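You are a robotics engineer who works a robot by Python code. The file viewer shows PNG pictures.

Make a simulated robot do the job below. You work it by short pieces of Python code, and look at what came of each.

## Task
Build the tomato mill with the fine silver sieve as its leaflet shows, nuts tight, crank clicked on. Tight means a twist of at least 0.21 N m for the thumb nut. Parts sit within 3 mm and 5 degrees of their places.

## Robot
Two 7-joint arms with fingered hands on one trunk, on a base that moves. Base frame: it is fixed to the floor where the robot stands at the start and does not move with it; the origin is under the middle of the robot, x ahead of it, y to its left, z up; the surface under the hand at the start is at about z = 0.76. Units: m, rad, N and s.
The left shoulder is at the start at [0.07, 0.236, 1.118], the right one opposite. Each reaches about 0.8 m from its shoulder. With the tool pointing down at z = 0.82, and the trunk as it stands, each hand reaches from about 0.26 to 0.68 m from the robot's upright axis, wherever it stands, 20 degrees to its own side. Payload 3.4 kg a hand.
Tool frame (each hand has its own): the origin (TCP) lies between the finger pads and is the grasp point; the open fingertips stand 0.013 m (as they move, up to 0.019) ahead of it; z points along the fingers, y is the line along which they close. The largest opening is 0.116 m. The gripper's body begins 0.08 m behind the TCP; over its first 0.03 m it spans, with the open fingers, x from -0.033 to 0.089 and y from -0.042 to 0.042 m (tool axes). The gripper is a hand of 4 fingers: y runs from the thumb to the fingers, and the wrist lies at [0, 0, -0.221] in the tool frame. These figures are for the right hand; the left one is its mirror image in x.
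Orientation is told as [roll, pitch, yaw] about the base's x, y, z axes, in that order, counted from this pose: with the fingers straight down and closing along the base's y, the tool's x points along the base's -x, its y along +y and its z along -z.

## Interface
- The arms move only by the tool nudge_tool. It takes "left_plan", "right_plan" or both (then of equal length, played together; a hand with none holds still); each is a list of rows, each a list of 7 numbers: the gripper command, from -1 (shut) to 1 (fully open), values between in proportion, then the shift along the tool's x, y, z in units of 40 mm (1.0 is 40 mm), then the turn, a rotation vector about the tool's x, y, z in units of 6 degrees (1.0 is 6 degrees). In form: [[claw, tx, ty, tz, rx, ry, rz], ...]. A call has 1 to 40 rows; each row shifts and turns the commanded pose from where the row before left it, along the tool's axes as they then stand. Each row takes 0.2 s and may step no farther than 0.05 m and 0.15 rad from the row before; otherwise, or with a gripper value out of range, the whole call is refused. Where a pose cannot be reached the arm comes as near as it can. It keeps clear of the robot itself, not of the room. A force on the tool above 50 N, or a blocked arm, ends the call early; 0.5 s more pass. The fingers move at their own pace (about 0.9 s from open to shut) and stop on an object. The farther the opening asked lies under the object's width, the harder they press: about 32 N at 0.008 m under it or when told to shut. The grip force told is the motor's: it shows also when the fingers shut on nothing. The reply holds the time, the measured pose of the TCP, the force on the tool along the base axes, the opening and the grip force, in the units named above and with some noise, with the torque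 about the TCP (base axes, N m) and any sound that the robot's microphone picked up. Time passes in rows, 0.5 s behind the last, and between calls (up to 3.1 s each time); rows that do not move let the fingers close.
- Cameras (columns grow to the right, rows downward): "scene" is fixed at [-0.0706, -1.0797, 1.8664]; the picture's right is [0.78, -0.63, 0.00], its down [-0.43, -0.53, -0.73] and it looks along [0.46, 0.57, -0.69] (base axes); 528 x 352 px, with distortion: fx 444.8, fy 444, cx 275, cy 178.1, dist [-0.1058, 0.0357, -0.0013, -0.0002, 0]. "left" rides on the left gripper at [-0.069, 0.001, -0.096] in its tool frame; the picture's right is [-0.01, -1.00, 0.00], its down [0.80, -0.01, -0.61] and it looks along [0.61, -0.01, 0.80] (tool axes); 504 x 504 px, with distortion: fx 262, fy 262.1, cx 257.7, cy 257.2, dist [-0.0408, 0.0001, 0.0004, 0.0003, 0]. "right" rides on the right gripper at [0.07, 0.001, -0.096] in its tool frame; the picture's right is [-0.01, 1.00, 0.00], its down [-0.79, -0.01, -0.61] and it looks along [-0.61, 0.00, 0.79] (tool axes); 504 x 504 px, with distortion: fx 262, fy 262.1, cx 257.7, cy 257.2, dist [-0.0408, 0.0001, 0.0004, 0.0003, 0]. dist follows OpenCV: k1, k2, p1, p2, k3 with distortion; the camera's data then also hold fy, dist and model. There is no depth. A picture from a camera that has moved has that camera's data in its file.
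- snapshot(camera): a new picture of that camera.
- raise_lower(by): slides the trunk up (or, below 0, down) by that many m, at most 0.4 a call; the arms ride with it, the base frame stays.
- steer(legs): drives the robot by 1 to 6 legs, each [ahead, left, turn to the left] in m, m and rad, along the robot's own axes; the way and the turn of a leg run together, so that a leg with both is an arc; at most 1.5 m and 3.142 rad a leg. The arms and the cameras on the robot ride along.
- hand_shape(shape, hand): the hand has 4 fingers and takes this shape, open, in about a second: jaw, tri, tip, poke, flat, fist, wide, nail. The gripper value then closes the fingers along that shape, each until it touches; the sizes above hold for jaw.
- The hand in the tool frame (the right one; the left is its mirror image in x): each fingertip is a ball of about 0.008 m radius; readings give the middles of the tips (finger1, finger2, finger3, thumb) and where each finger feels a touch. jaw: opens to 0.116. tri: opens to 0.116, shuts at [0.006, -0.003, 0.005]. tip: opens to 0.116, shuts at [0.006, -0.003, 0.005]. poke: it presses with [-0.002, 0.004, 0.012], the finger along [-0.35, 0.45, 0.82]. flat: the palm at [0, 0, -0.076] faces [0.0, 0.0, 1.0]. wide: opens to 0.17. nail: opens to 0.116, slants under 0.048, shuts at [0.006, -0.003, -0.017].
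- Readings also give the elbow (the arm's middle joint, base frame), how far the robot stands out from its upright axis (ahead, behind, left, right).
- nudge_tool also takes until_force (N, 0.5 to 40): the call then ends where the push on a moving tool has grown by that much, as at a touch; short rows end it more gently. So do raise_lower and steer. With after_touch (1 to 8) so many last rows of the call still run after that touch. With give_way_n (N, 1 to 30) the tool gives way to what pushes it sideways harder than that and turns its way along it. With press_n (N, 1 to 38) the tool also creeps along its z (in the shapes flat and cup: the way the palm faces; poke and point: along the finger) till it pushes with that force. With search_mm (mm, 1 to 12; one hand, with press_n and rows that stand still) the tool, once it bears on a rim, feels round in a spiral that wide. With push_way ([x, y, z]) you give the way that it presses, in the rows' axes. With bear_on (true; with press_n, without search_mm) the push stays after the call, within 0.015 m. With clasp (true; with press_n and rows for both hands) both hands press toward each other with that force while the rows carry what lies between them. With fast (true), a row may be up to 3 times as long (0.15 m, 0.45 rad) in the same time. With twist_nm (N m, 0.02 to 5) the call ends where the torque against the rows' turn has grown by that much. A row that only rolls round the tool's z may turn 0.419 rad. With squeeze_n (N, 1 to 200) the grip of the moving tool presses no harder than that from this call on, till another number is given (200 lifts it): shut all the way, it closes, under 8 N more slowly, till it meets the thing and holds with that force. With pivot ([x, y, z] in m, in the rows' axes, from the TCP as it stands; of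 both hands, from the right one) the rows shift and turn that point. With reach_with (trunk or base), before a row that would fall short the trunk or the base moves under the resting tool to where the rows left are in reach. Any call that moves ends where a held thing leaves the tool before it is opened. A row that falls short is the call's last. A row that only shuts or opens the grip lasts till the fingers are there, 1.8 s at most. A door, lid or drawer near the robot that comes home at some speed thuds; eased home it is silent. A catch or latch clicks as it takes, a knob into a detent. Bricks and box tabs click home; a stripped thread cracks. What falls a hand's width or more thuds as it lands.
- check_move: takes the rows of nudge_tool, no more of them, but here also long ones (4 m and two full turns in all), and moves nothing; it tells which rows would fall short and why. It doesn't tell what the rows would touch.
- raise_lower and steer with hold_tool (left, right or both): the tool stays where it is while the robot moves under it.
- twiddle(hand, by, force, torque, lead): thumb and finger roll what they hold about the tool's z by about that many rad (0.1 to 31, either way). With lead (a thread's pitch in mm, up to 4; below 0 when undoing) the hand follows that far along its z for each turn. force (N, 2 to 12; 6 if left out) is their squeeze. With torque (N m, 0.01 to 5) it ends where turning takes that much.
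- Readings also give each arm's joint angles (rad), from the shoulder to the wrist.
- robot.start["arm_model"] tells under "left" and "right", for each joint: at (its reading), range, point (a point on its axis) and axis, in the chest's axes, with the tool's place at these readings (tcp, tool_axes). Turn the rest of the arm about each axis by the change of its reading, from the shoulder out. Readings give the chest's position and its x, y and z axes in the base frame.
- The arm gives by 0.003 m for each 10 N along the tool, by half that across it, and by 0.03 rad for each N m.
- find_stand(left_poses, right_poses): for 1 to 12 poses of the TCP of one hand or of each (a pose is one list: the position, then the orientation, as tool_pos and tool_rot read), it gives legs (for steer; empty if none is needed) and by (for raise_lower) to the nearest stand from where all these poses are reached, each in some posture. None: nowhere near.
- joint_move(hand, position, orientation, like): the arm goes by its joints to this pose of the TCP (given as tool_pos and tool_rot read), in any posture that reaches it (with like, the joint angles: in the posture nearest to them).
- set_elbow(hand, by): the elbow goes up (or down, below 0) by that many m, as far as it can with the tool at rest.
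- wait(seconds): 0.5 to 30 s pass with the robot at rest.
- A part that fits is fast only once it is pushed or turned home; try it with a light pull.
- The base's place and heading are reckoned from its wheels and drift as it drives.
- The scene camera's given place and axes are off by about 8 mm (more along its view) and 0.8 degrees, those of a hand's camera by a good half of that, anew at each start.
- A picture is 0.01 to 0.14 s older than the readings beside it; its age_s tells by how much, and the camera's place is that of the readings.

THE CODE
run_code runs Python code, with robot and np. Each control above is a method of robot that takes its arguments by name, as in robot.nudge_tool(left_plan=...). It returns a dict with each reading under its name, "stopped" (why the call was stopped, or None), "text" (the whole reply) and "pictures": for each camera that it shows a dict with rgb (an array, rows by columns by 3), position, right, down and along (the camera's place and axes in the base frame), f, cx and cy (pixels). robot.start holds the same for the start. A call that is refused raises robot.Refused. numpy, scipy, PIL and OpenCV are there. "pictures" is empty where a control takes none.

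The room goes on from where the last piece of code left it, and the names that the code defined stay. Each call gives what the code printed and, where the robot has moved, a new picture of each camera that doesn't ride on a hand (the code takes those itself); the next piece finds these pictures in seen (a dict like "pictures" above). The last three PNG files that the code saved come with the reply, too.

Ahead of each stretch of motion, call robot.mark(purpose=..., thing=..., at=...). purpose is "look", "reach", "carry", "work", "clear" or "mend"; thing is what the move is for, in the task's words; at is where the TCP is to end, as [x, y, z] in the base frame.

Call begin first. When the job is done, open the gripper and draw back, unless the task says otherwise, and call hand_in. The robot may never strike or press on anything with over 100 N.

Request:
begin()

```text
The code runs in /workdir/runs/start0.
clock: 0.0
left_tool_pos: [0.4695, -0.0653, 1.0961]
left_tool_rot: [0.002, 0.001, 0.001]
left_contact_force: [-0.3, 0.3, -0.1]
left_ft_torque: [0.0, 0.0, 0.05]
left_opening: 0.116
left_gripper_force: 0.0
left_shape: jaw
left_fingertips: [[-0.0193, 0.0661, 0.0049], [0.0186, 0.0658, 0.0051], [0.0188, -0.0658, 0.0055], [-0.0193, -0.066, 0.0052]]
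left_joint angles: [1.843, -0.106, -1.243, 0.981, -1.503, 1.963, -0.424]
left_elbow: [0.3281, 0.1813, 1.1989]
right_tool_pos: [0.3203, -0.3836, 1.0659]
right_tool_rot: [-0.003, 0.001, 0.0]
right_contact_force: [0.6, 0.0, -0.4]
right_ft_torque: [0.01, 0.0, 0.01]
right_opening: 0.1162
right_gripper_force: 0.1
right_shape: jaw
right_fingertips: [[0.0196, 0.0662, 0.0049], [-0.0187, 0.0661, 0.0058], [-0.0187, -0.0665, 0.0045], [0.0188, -0.0658, 0.0056]]
right_joint angles: [0.447, 2.262, -0.187, 2.112, -0.871, 1.529, 1.869]
right_elbow: [0.0203, -0.4527, 1.2847]
trunk travel left (down, up): [-0.625, 0.315]
robot x, y, heading: [0.0011, 0.0036, 0.002]
stands out: [0.566, 0.263, 0.292, 0.526]
chest position: [0.0021, -0.002, 1.1193]
chest axes: [[1.0, 0.0, -0.0021], [0.0, 1.0, 0.0017], [0.0021, -0.0017, 1.0]]
at 0 s; pictures: scene
```

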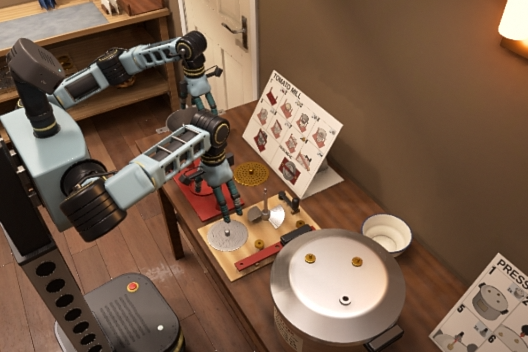

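```python
from PIL import Image
import cv2, json
print(robot.start.keys())
def snap(c):
    r=robot.snapshot(camera=c)
    return r['pictures'][c]
P={}
for c in ['scene','left','right']:
    p=snap(c); P[c]=p
    print(c,{k:v for k,v in p.items() if k!='rgb'})
    im=Image.fromarray(p['rgb'])
    im=im.resize((im.width*2,im.height*2),Image.LANCZOS)
    im.save(f'{c}0.png')
print(robot.start['arm_model'])
```

```text
dict_keys(['stopped', 'text', 'clock', 'left_tool_pos', 'left_tool_rot', 'left_contact_force', 'left_ft_torque', 'left_opening', 'left_gripper_force', 'left_shape', 'left_fingertips', 'left_joint angles', 'left_elbow', 'right_tool_pos', 'right_tool_rot', 'right_contact_force', 'right_ft_torque', 'right_opening', 'right_gripper_force', 'right_shape', 'right_fingertips', 'right_joint angles', 'right_elbow', 'trunk travel left (down, up)', 'robot x, y, heading', 'stands out', 'chest position', 'chest axes', 'pictures', 'arm_model'])
scene {'position': array([-0.0706, -1.0797,  1.8664]), 'right': array([ 0.7788, -0.6273,  0.    ]), 'down': array([-0.4301, -0.534 , -0.7279]), 'along': array([ 0.4566,  0.5669, -0.6857]), 'f': 444.8, 'cx': 275.0, 'cy': 178.1, 'fy': 444.0, 'dist': array([-0.1058,  0.0357, -0.0013, -0.0002,  0.    ]), 'model': 'radial', 'age_s': 0.066}
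left {'position': array([ 0.54  , -0.0634,  1.1912]), 'right': array([ 9.7e-03, -1.0e+00,  2.0e-04]), 'down': array([-0.7953, -0.0075,  0.6062]), 'along': array([-0.6062, -0.006 , -0.7953]), 'f': 262.0, 'cx': 257.7, 'cy': 257.2, 'fy': 262.1, 'dist': array([-0.0408,  0.0001,  0.0004,  0.0003,  0.    ]), 'model': 'radial', 'age_s': 0.023}
right {'position': array([ 0.2528, -0.3835,  1.1638]), 'right': array([ 9.1e-03,  1.0e+00, -6.0e-04]), 'down': array([ 0.7961, -0.0069,  0.6051]), 'along': array([ 0.6051, -0.0059, -0.7961]), 'f': 262.0, 'cx': 257.7, 'cy': 257.2, 'fy': 262.1, 'dist': array([-0.0408,  0.0001,  0.0004,  0.0003,  0.    ]), 'model': 'radial', 'age_s': 0.03}
{'left': {'at': [1.84237, -0.10664, -1.24215, 0.98088, -1.50273, 1.96437, -0.42446], 'range': [[-1.15192, 2.96706], [-0.40143, 2.56563], [-2.56563, 2.56563], [0.03491, 2.51327], [-2.86234, 2.86234], [-2.00713, 2.00713], [-3.00197, 3.00197]], 'point': [[0.0676, 0.171, 0.0], [0.0676, 0.2379, -0.0002], [0.1462, 0.2292, 0.0219], [0.3242, 0.182, 0.0816], [0.3867, 0.1128, 0.121], [0.4651, -0.0607, 0.2008], [0.4652, -0.0608, 0.1458]], 'axis': [[0.0, -1.0, 0.0017], [-0.2703, 0.0016, 0.9628], [-0.9573, 0.106, -0.269], [0.2228, -0.3225, -0.92], [-0.3794, 0.8406, -0.3865], [0.9111, 0.4122, 0.0021], [-0.0033, 0.0021, 1.0]], 'slides': [False, False, False, False, False, False, False], 'tcp': [0.4658, -0.0612, -0.0207], 'tool_axes': [[-1.0, -0.0004, -0.0033], [-0.0004, 1.0, -0.0021], [0.0033, -0.0021, -1.0]]}, 'right': {'at': [0.44733, 2.26142, -0.18745, 2.11098, -0.87074, 1.52821, 1.86995], 'range': [[-1.15192, 2.96706], [-0.40143, 2.56563], [-2.56563, 2.56563], [0.03491, 2.51327], [-2.86234, 2.86234], [-2.00713, 2.00713], [-3.00197, 3.00197]], 'point': [[0.0676, -0.1673, 0.0005], [0.0676, -0.2342, 0.0006], [0.0449, -0.2974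, 0.0478], [0.0191, -0.4482, 0.1664], [0.1189, -0.4403, 0.181], [0.316, -0.3795, 0.1727], [0.3162, -0.3796, 0.1177]], 'axis': [[0.0, -1.0, 0.0017], [-0.9007, -0.0007, -0.4345], [-0.2768, -0.7698, 0.5751], [-0.1612, 0.6272, 0.762], [0.9548, 0.2945, -0.0404], [-0.2949, 0.9555, -0.0033], [0.003, -0.0026, -1.0]], 'slides': [False, False, False, False, False, False, False], 'tcp': [0.3167, -0.38, -0.0487], 'tool_axes': [[-1.0, -0.0002, -0.003], [-0.0002, 1.0, -0.0026], [0.003, -0.0026, -1.0]]}}
at 0 s; pictures: scene0.png, left0.png, right0.png
```

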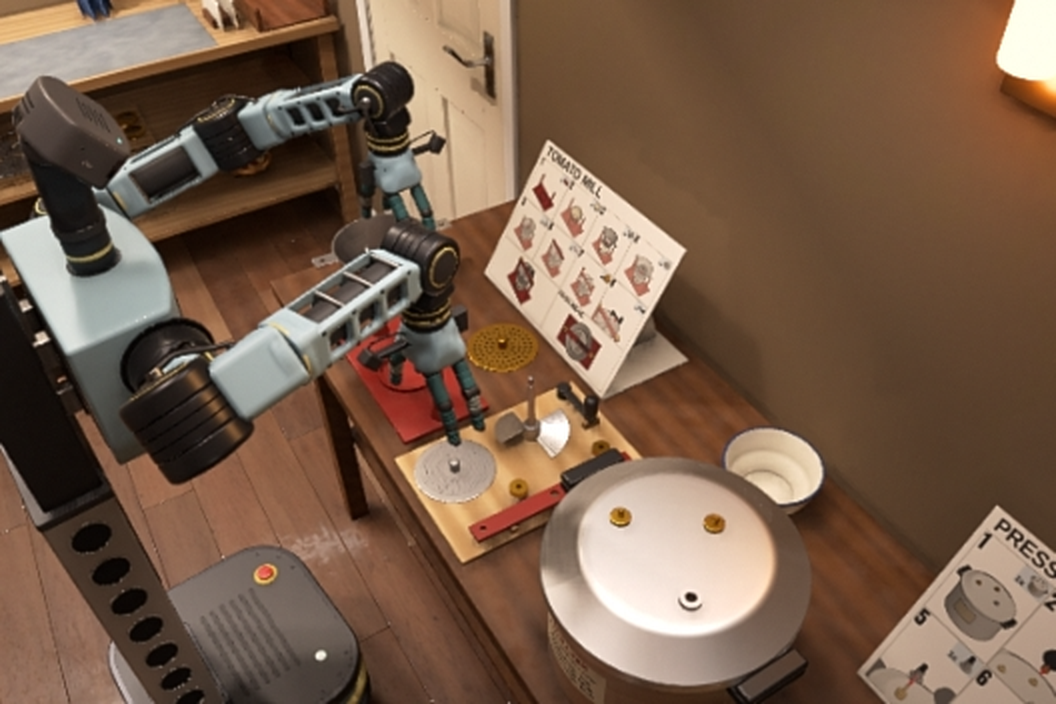

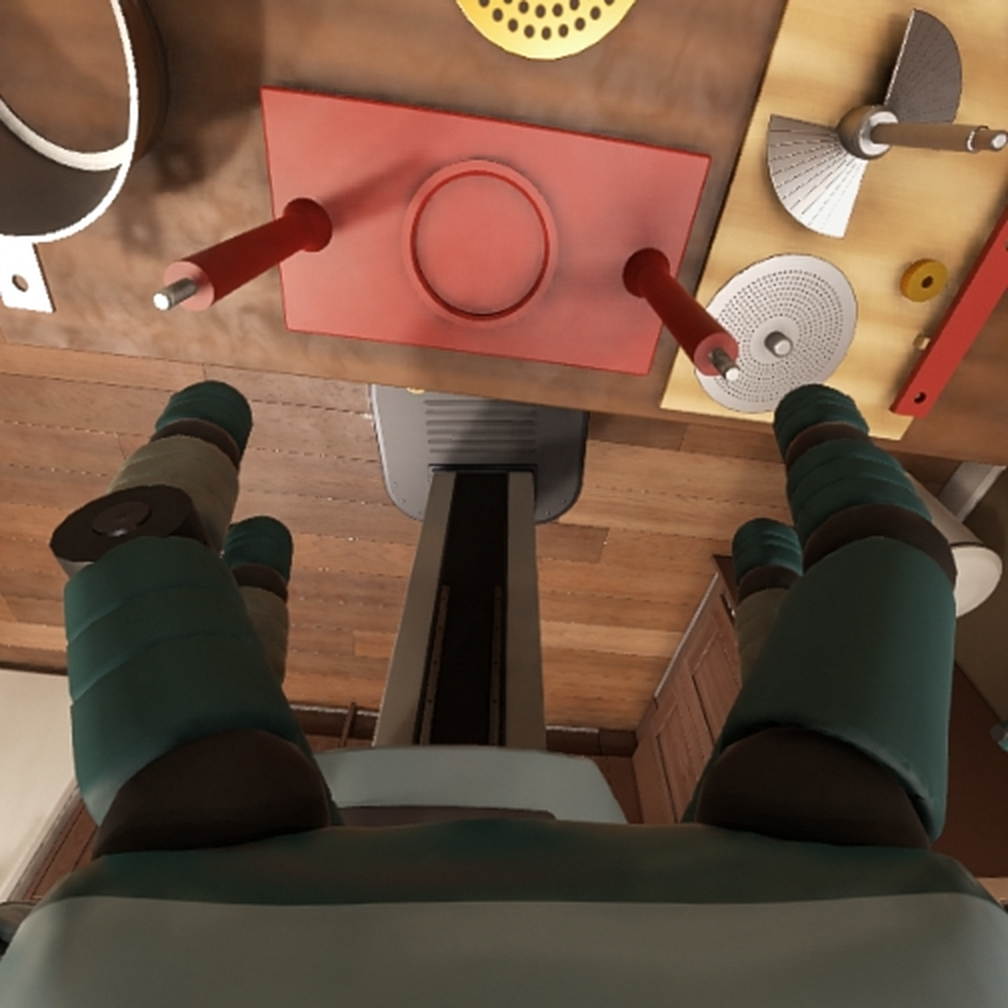

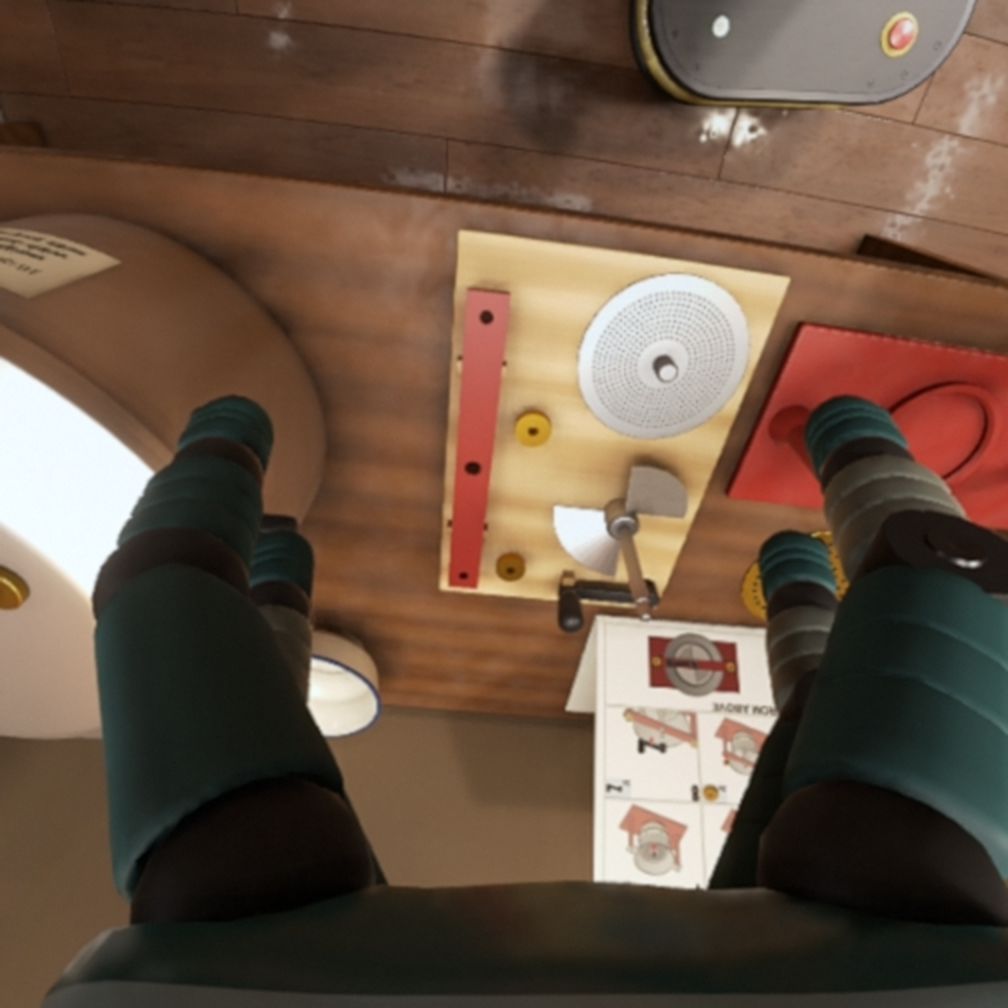

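```python
def avg(c,n=8):
    ps=[snap(c) for _ in range(n)]
    p=dict(ps[-1]); p['rgb']=np.mean([q['rgb'].astype(float) for q in ps],0).astype(np.uint8)
    return p
def crop(p,box,s,name):
    im=Image.fromarray(p['rgb']).crop(box)
    im=im.resize((int(im.width*s),int(im.height*s)),Image.BICUBIC); im.save(name)
def K(p): return np.array([[p['f'],0,p['cx']],[0,p['fy'],p['cy']],[0,0,1.]])
def ray(p,u,v):
    x=cv2.undistortPoints(np.array([[[u,v]]],float),K(p),np.array(p['dist']))[0,0]
    d=p['right']*x[0]+p['down']*x[1]+p['along']
    return np.array(p['position']),d/np.linalg.norm(d)
def onz(p,u,v,z):
    o,d=ray(p,u,v); return o+d*(z-o[2])/d[2]
def proj(p,X):
    X=np.atleast_2d(np.array(X,float))-p['position']
    c=np.stack([X@p['right'],X@p['down'],X@p['along']],1)
    return cv2.projectPoints(c,np.zeros(3),np.zeros(3),K(p),np.array(p['dist']))[0][:,0]
def tri(*obs):
    A=np.zeros((3,3));b=np.zeros(3);rs=[]
    for p,u,v in obs:
        o,d=ray(p,u,v);M=np.eye(3)-np.outer(d,d);A+=M;b+=M@o;rs.append((o,d))
    X=np.linalg.solve(A,b)
    return X,[np.linalg.norm(np.cross(X-o,d)) for o,d in rs]
S0=avg('scene');L0=avg('left');R0=avg('right')
crop(S0,(235,60,355,205),7,'a.png')
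crop(S0,(150,90,330,290),5,'b.png')
crop(R0,(210,100,430,450),3,'c.png')
```

```text
at 0 s; pictures: a.png, b.png, c.png
```

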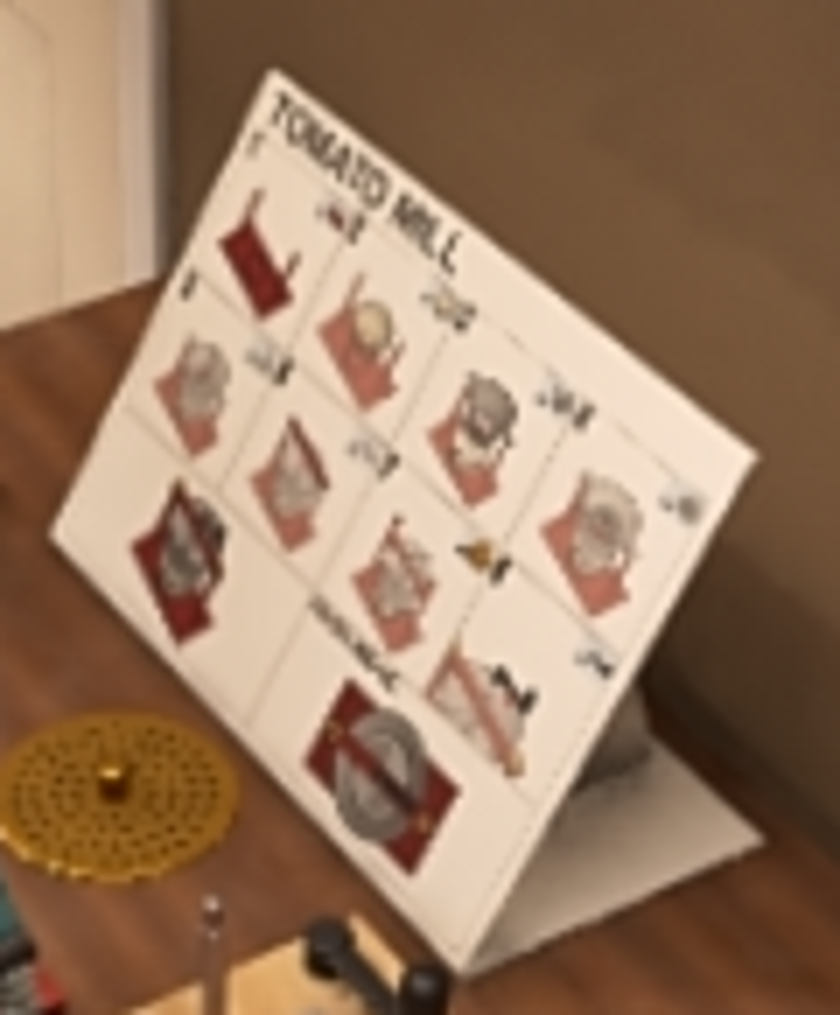

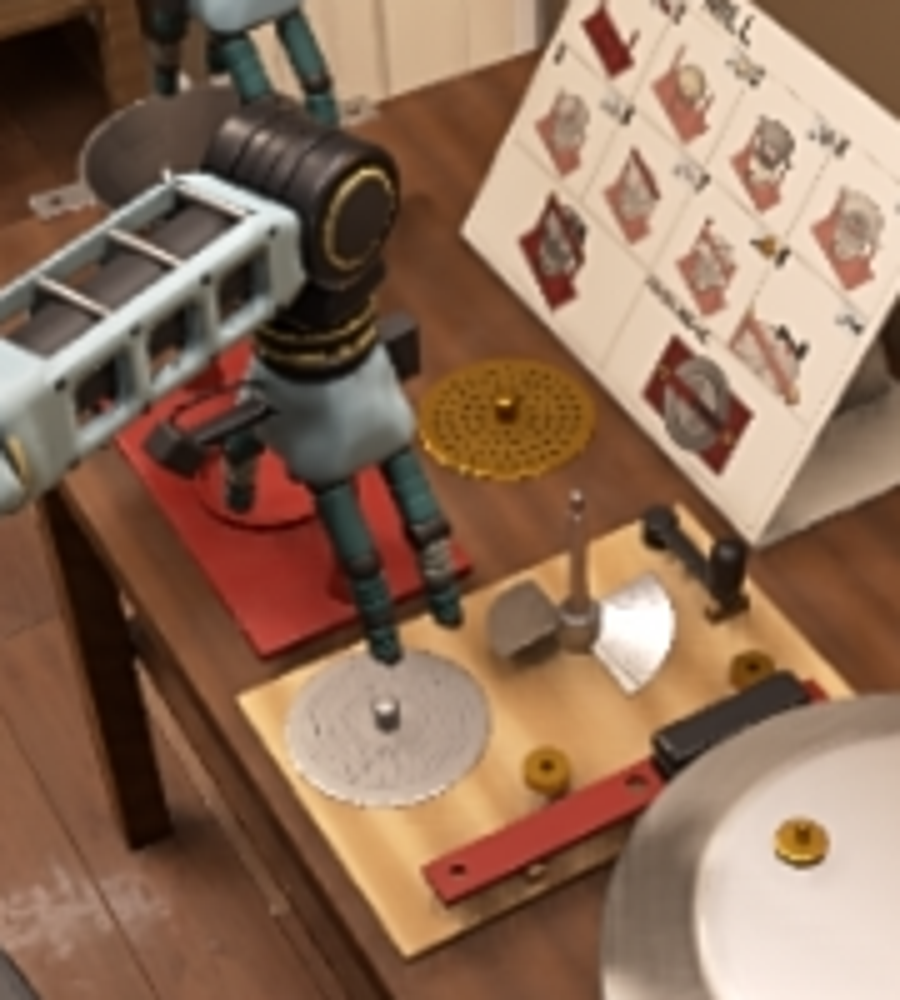

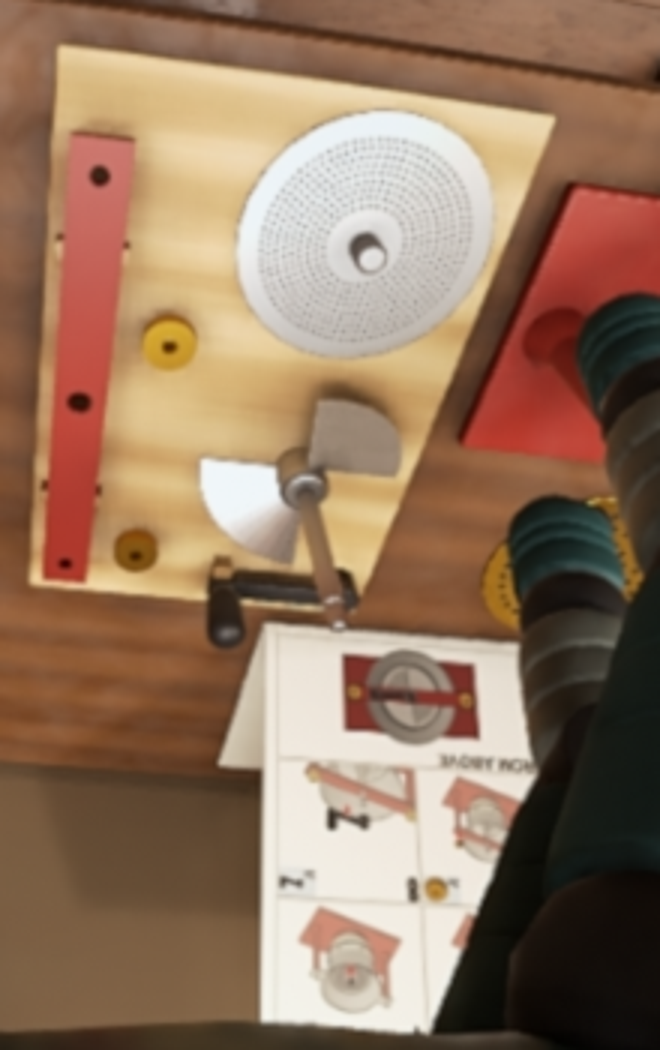

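```python
np.set_printoptions(precision=4,suppress=True)
print('sieve knob',tri((S0,150+386/5,90+708/5),(R0,210+372/3,100+257/3),(L0,781/2,348/2)))
print('nut1',tri((S0,150+547/5,90+766/5),(R0,210+169/3,100+345/3),(L0,927/2,282/2)))
print('nut2',tri((S0,150+752/5,90+665/5),(R0,210+135/3,100+553/3)))
print('shaft top',tri((S0,150+576/5,90+494/5),(R0,210+339/3,100+626/3),(L0,998/2,141/2)))
print('bridge hole',tri((S0,150+457/5,90+869/5),(R0,210+99/3,100+175/3),(L0,920/2,398/2)))
print('bridge mid',tri((S0,150+637/5,90+781/5),(R0,210+79/3,100+402/3)))
print('board corner',tri((S0,150+238/5,90+696/5),(R0,210+555/3,100+116/3),(L0,661/2,406/2)))
print('base corner',tri((S0,150+262/5,90+652/5),(R0,210+571/3,100+183/3),(L0,648/2,374/2)))
for n,u,v,z in [('leaf BL',243,137,.76),('leaf BR',301,199,.76),('bowl rim',387,232,.82),('gold',251,174,.765),('pot top',337,262,1.0),('hopper ear',161,130,.86),('hopper rim',184,122,.86)]:
    print(n,onz(S0,u,v,z))
for n,u,v,z in [('ring',481,243,.77),('postL base',307,227,.77),('postR base',645,272,.77),('ear',20,283,.84),('c1',262,88,.77),('c2',711,156,.77),('c3',648,374,.77),('c4',287,330,.77)]:
    print(n,onz(L0,u/2,v/2,z))
crop(S0,(330,190,440,280),8,'a.png')
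crop(L0,(0,0,252,220),4,'b.png')
crop(L0,(252,0,504,240),4,'c.png')
```

```text
sieve knob (array([ 0.3949, -0.2744,  0.781 ]), [np.float64(0.014482181612460588), np.float64(0.012523282054273985), np.float64(0.004141074941460077)])
nut1 (array([ 0.4473, -0.3744,  0.7777]), [np.float64(0.013894803866318677), np.float64(0.010664466143211345), np.float64(0.004453061001871276)])
nut2 (array([ 0.5893, -0.3958,  0.7901]), [np.float64(0.010712222360378828), np.float64(0.010712222360378764)])
shaft top (array([ 0.5365, -0.2918,  0.899 ]), [np.float64(0.014369165730178273), np.float64(0.010149588252596618), np.float64(0.005462535162419789)])
bridge hole (array([ 0.3551, -0.4082,  0.7822]), [np.float64(0.01314538415590151), np.float64(0.010056527797407197), np.float64(0.004871867525574112)])
bridge mid (array([ 0.4758, -0.4232,  0.7874]), [np.float64(0.011518536027586719), np.float64(0.011518536027586969)])
board corner (array([ 0.3326, -0.1916,  0.7602]), [np.float64(0.013523465390809297), np.float64(0.012309637756442839), np.float64(0.005132826976824803)])
base corner (array([ 0.3636, -0.1745,  0.765 ]), [np.float64(0.013542654856332772), np.float64(0.01121398395332869), np.float64(0.004978337835750156)])
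leaf BL [0.7174 0.1042 0.76  ]
leaf BR [ 0.6699 -0.3036  0.76  ]
bowl rim [ 0.7419 -0.6177  0.82  ]
gold [ 0.6083 -0.0972  0.765 ]
pot top [ 0.4382 -0.6831  1.    ]
hopper ear [0.4313 0.2269 0.86  ]
hopper rim [0.5248 0.216  0.86  ]
ring [ 0.4681 -0.039   0.77  ]
postL base [0.4788 0.0867 0.77  ]
postR base [ 0.4496 -0.162   0.77  ]
ear [0.4599 0.2603 0.84  ]
c1 [0.5604 0.0989 0.77  ]
c2 [ 0.5249 -0.1958  0.77  ]
c3 [ 0.3689 -0.177   0.77  ]
c4 [0.404  0.1193 0.77  ]
at 0 s; pictures: a.png, b.png, c.png
```

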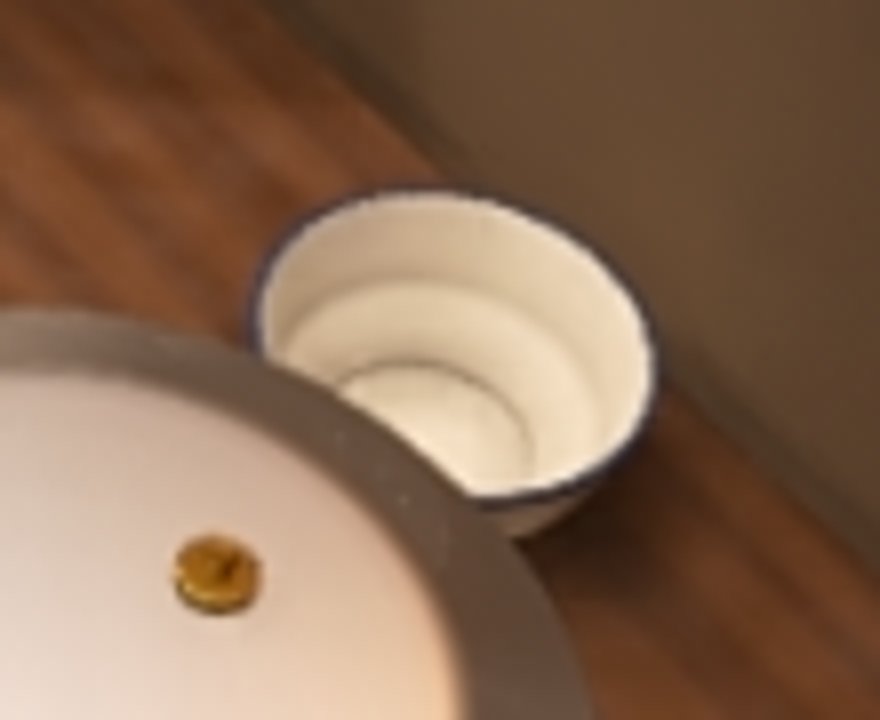

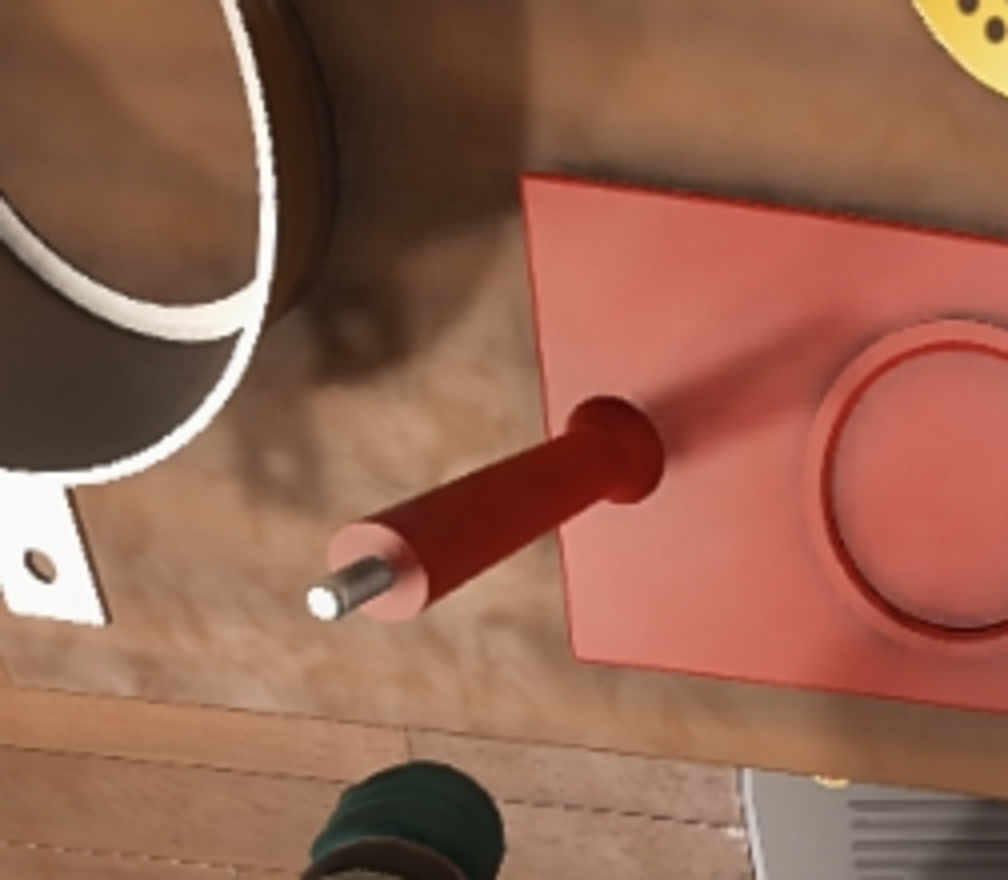

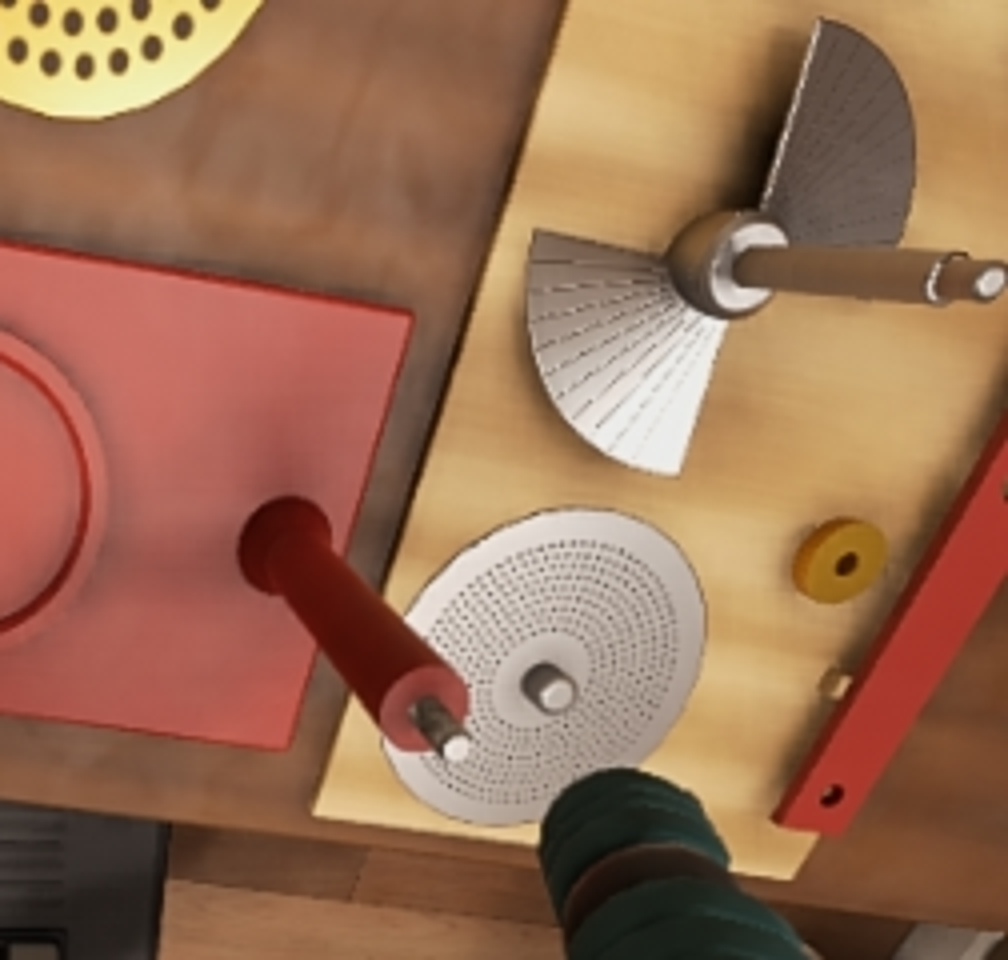

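```python
from scipy.spatial.transform import Rotation as Rot, Slerp
from scipy.interpolate import PchipInterpolator, CubicSpline
from scipy.optimize import least_squares
RD=np.diag([-1.,1,-1])
def rpy2R(r): return Rot.from_euler('xyz',r).as_matrix()@RD
def R2rpy(R): return Rot.from_matrix(R@RD).as_euler('xyz')
def Rz(d): return Rot.from_euler('z',d,degrees=True).as_matrix()
def Rv(v): return Rot.from_rotvec(v).as_matrix()
def ori(yaw,tilt=0,toward=0):
    # yaw of the hand; fingers lean by tilt (deg) toward the compass direction 'toward'
    t=np.radians(toward); ax=np.array([np.sin(t),-np.cos(t),0])
    return Rv(ax*np.radians(tilt))@Rz(yaw)@RD
ST=dict(robot.start)
GR={'left':1.0,'right':1.0}
def upd(r,show=True):
    global ST
    ST=r
    if show: brief(r)
    return r
def brief(r):
    print('t',r['clock'],'stopped:',r['stopped'])
    for h in ['left','right']:
        print(' ',h,'pos',np.array(r[h+'_tool_pos']),'rpy',np.degrees(r[h+'_tool_rot']).round(1),'F',r[h+'_contact_force'],'T',r[h+'_ft_torque'],'open',r[h+'_opening'],'gf',r[h+'_gripper_force'])
    skip=('clock','left_','right_','trunk travel','robot x','stands out','chest')
    for l in r['text'].split('\n'):
        if not l.startswith(skip): print('  >',l)
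def pose(h): return np.array(ST[h+'_tool_pos']),rpy2R(ST[h+'_tool_rot'])
def path(p0,R0,g0,wps,v=0.035,w=0.12,n=None):
    ps=[p0]+[np.array(x[0],float) for x in wps]; Rs=[R0]+[x[1] for x in wps]
    gs=[g0]
    for x in wps: gs.append(x[2] if len(x)>2 and x[2] is not None else gs[-1])
    c=[0]
    for i in range(1,len(ps)):
        c.append(c[-1]+max(np.linalg.norm(ps[i]-ps[i-1])/v,Rot.from_matrix(Rs[i]@Rs[i-1].T).magnitude()/w,0.3))
    c=np.array(c)
    if n is None: n=int(np.ceil(c[-1]*1.2))+1
    t=np.linspace(0,1,n+1); a=min(0.5,2.5/n)
    vel=np.minimum(1,np.minimum((t[:-1]+.5/n)/a,(1-t[:-1]-.5/n)/a)); s=np.r_[0,np.cumsum(vel)]; s=np.clip(s/s[-1]*c[-1],0,c[-1])
    P=PchipInterpolator(c,np.array(ps))(s) if len(ps)>2 else ps[0]+np.outer(s/c[-1],ps[1]-ps[0])
    RR=Slerp(c,Rot.from_matrix(np.array(Rs)))(s).as_matrix()
    return P,RR,np.interp(s,c,gs)
def torows(P,RR,G):
    rows=[]
    for i in range(1,len(P)):
        d=RR[i-1].T@(P[i]-P[i-1])/0.04
        r=Rot.from_matrix(RR[i-1].T@RR[i]).as_rotvec()/np.radians(6)
        rows.append([float(np.clip(G[i],-1,1))]+[float(x) for x in d]+[float(x) for x in r])
    return rows
def plans(left=None,right=None,v=0.035,w=0.12,n=None):
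    W={h:x for h,x in (('left',left),('right',right)) if x is not None}
    if n is None: n=max(len(path(*pose(h),GR[h],W[h],v,w)[0])-1 for h in W)
    return {h+'_plan':torows(*path(*pose(h),GR[h],W[h],v,w,n)) for h in W}
def run(pl,show=True,**kw):
    r=robot.nudge_tool(**pl,**kw)
    for k in pl: GR[k[:-5]]=pl[k][-1][0]
    return upd(r,show)
def go(left=None,right=None,v=0.035,w=0.12,n=None,show=True,**kw):
    return run(plans(left,right,v,w,n),show,**kw)
def chk(left=None,right=None,v=0.035,w=0.12,n=None):
    pl=plans(left,right,v,w,n); r=robot.check_move(**pl); print(len(list(pl.values())[0]),'rows:',r['text'] if isinstance(r,dict) else r); return r
r=robot.snapshot(camera='left'); print(r.keys()); print(r['text'])
wl=[([0.52,-0.06,1.09],ori(90,15,-7)),([0.57,-0.07,1.08],ori(173,33,-7))]
chk(left=wl)
print(robot.find_stand(right_poses=[[0.69,-0.58,0.81,0,0,0.8],[0.69,-0.58,0.95,0,0,0.8]]))
```

```text
dict_keys(['stopped', 'text', 'taken', 'pictures'])
taken
32 rows: every row is in reach
left fingertips at the last pose, as now bent (base frame): [[0.549, -0.132, 1.065], [0.58, -0.136, 1.086], [0.596, -0.005, 1.086], [0.565, -0.001, 1.065]]
{'stopped': None, 'text': 'legs: [[0.225, -0.15, 0.0]]\nby: 0.0', 'legs': [[0.225, -0.15, 0.0]], 'by': 0.0, 'pictures': {}}
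at 0 s; pictures: scene
```

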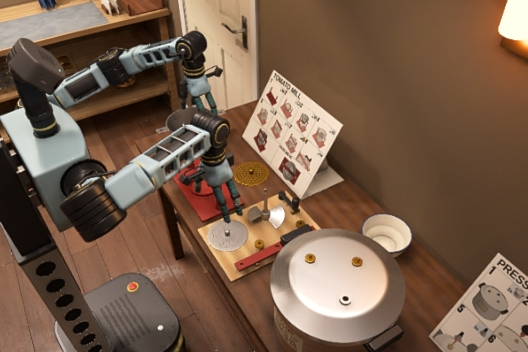

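```python
robot.mark(purpose='look',thing='leaflet',at=[0.57,-0.07,1.08])
go(left=wl,w=0.135)
L1=avg('left',6)
im=Image.fromarray(L1['rgb']).rotate(180); im.resize((1260,1260),Image.BICUBIC).save('a.png')
```

```text
t 7.2 stopped: None
  left pos [ 0.5698 -0.0679  1.079 ] rpy [ -0.1  33.2 172.9] F [-0.2, 0.3, 0.6] T [0.02, -0.01, -0.01] open 0.116 gf 0.1
  right pos [ 0.32   -0.3834  1.0661] rpy [-0.1  0.1  0. ] F [-0.4, -0.5, 0.7] T [-0.01, 0.0, 0.0] open 0.1162 gf 0.0
  > left joints allow a turn about the tool's z of: [5.585, -0.349]
at 7 s; pictures: scene, a.png
```

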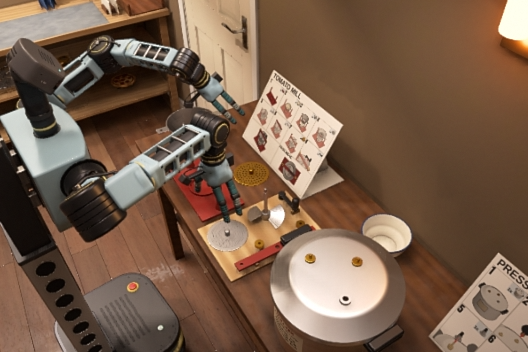

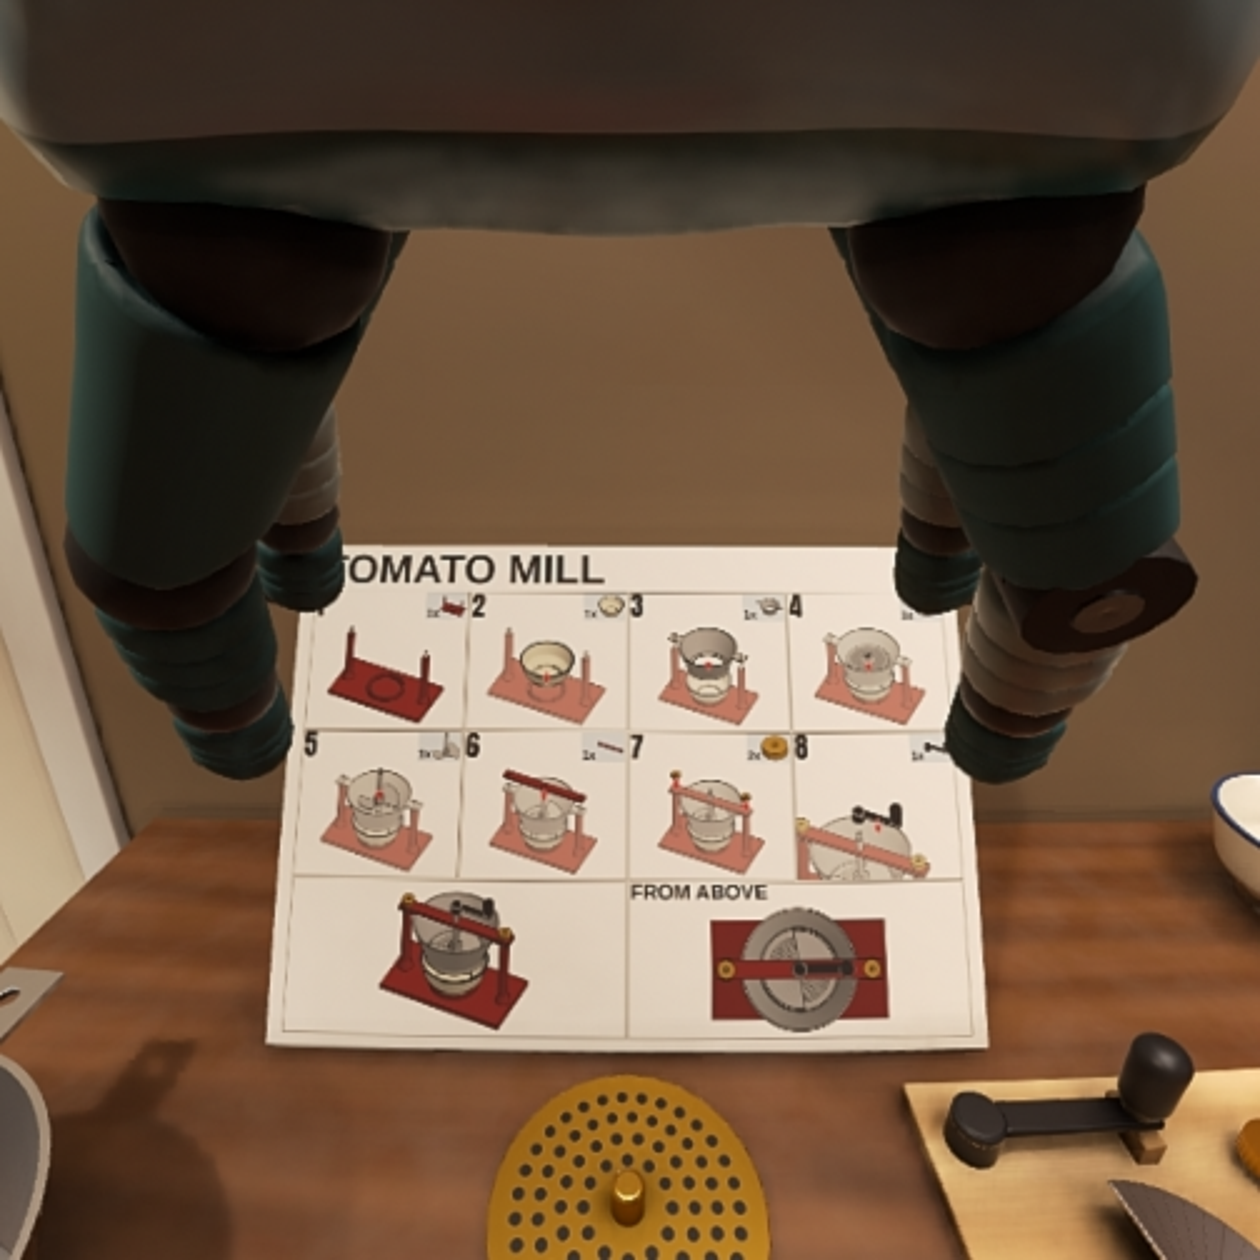

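```python
def rcrop(p,box,s,name):
    im=Image.fromarray(p['rgb']).rotate(180).crop(box)
    im.resize((int(im.width*s),int(im.height*s)),Image.LANCZOS).save(name)
rcrop(L1,(112,230,256,420),7,'a.png')
rcrop(L1,(248,230,396,420),7,'b.png')
rcrop(L1,(355,400,504,504),7,'c.png')
print(ST['text'])
```

```text
clock: 7.2
left_tool_pos: [0.5698, -0.0679, 1.079]
left_tool_rot: [-0.001, 0.579, 3.017]
left_contact_force: [-0.2, 0.3, 0.6]
left_ft_torque: [0.02, -0.01, -0.01]
left_opening: 0.116
left_gripper_force: 0.1
left_shape: jaw
left_fingertips: [[-0.0193, 0.0661, 0.0049], [0.0186, 0.0658, 0.0051], [0.0188, -0.0658, 0.0055], [-0.0193, -0.066, 0.0052]]
left_joint angles: [1.983, 0.063, -1.62, 1.29, -1.691, 1.401, 2.7]
left_elbow: [0.3226, 0.2225, 1.2259]
right_tool_pos: [0.32, -0.3834, 1.0661]
right_tool_rot: [-0.001, 0.001, 0.0]
right_contact_force: [-0.4, -0.5, 0.7]
right_ft_torque: [-0.01, 0.0, 0.0]
right_opening: 0.1162
right_gripper_force: 0.0
right_shape: jaw
right_fingertips: [[0.0196, 0.0662, 0.0049], [-0.0187, 0.0661, 0.0058], [-0.0187, -0.0665, 0.0045], [0.0188, -0.0658, 0.0056]]
right_joint angles: [0.449, 2.262, -0.188, 2.11, -0.869, 1.531, 1.869]
right_elbow: [0.0203, -0.4527, 1.2847]
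left joints allow a turn about the tool's z of: [5.585, -0.349]
trunk travel left (down, up): [-0.625, 0.315]
robot x, y, heading: [0.0011, 0.0036, 0.002]
stands out: [0.607, 0.263, 0.294, 0.526]
chest position: [0.0021, -0.0019, 1.119]
chest axes: [[1.0, 0.0, -0.0021], [0.0, 1.0, 0.0015], [0.0021, -0.0015, 1.0]]
at 7 s; pictures: a.png, b.png, c.png
```

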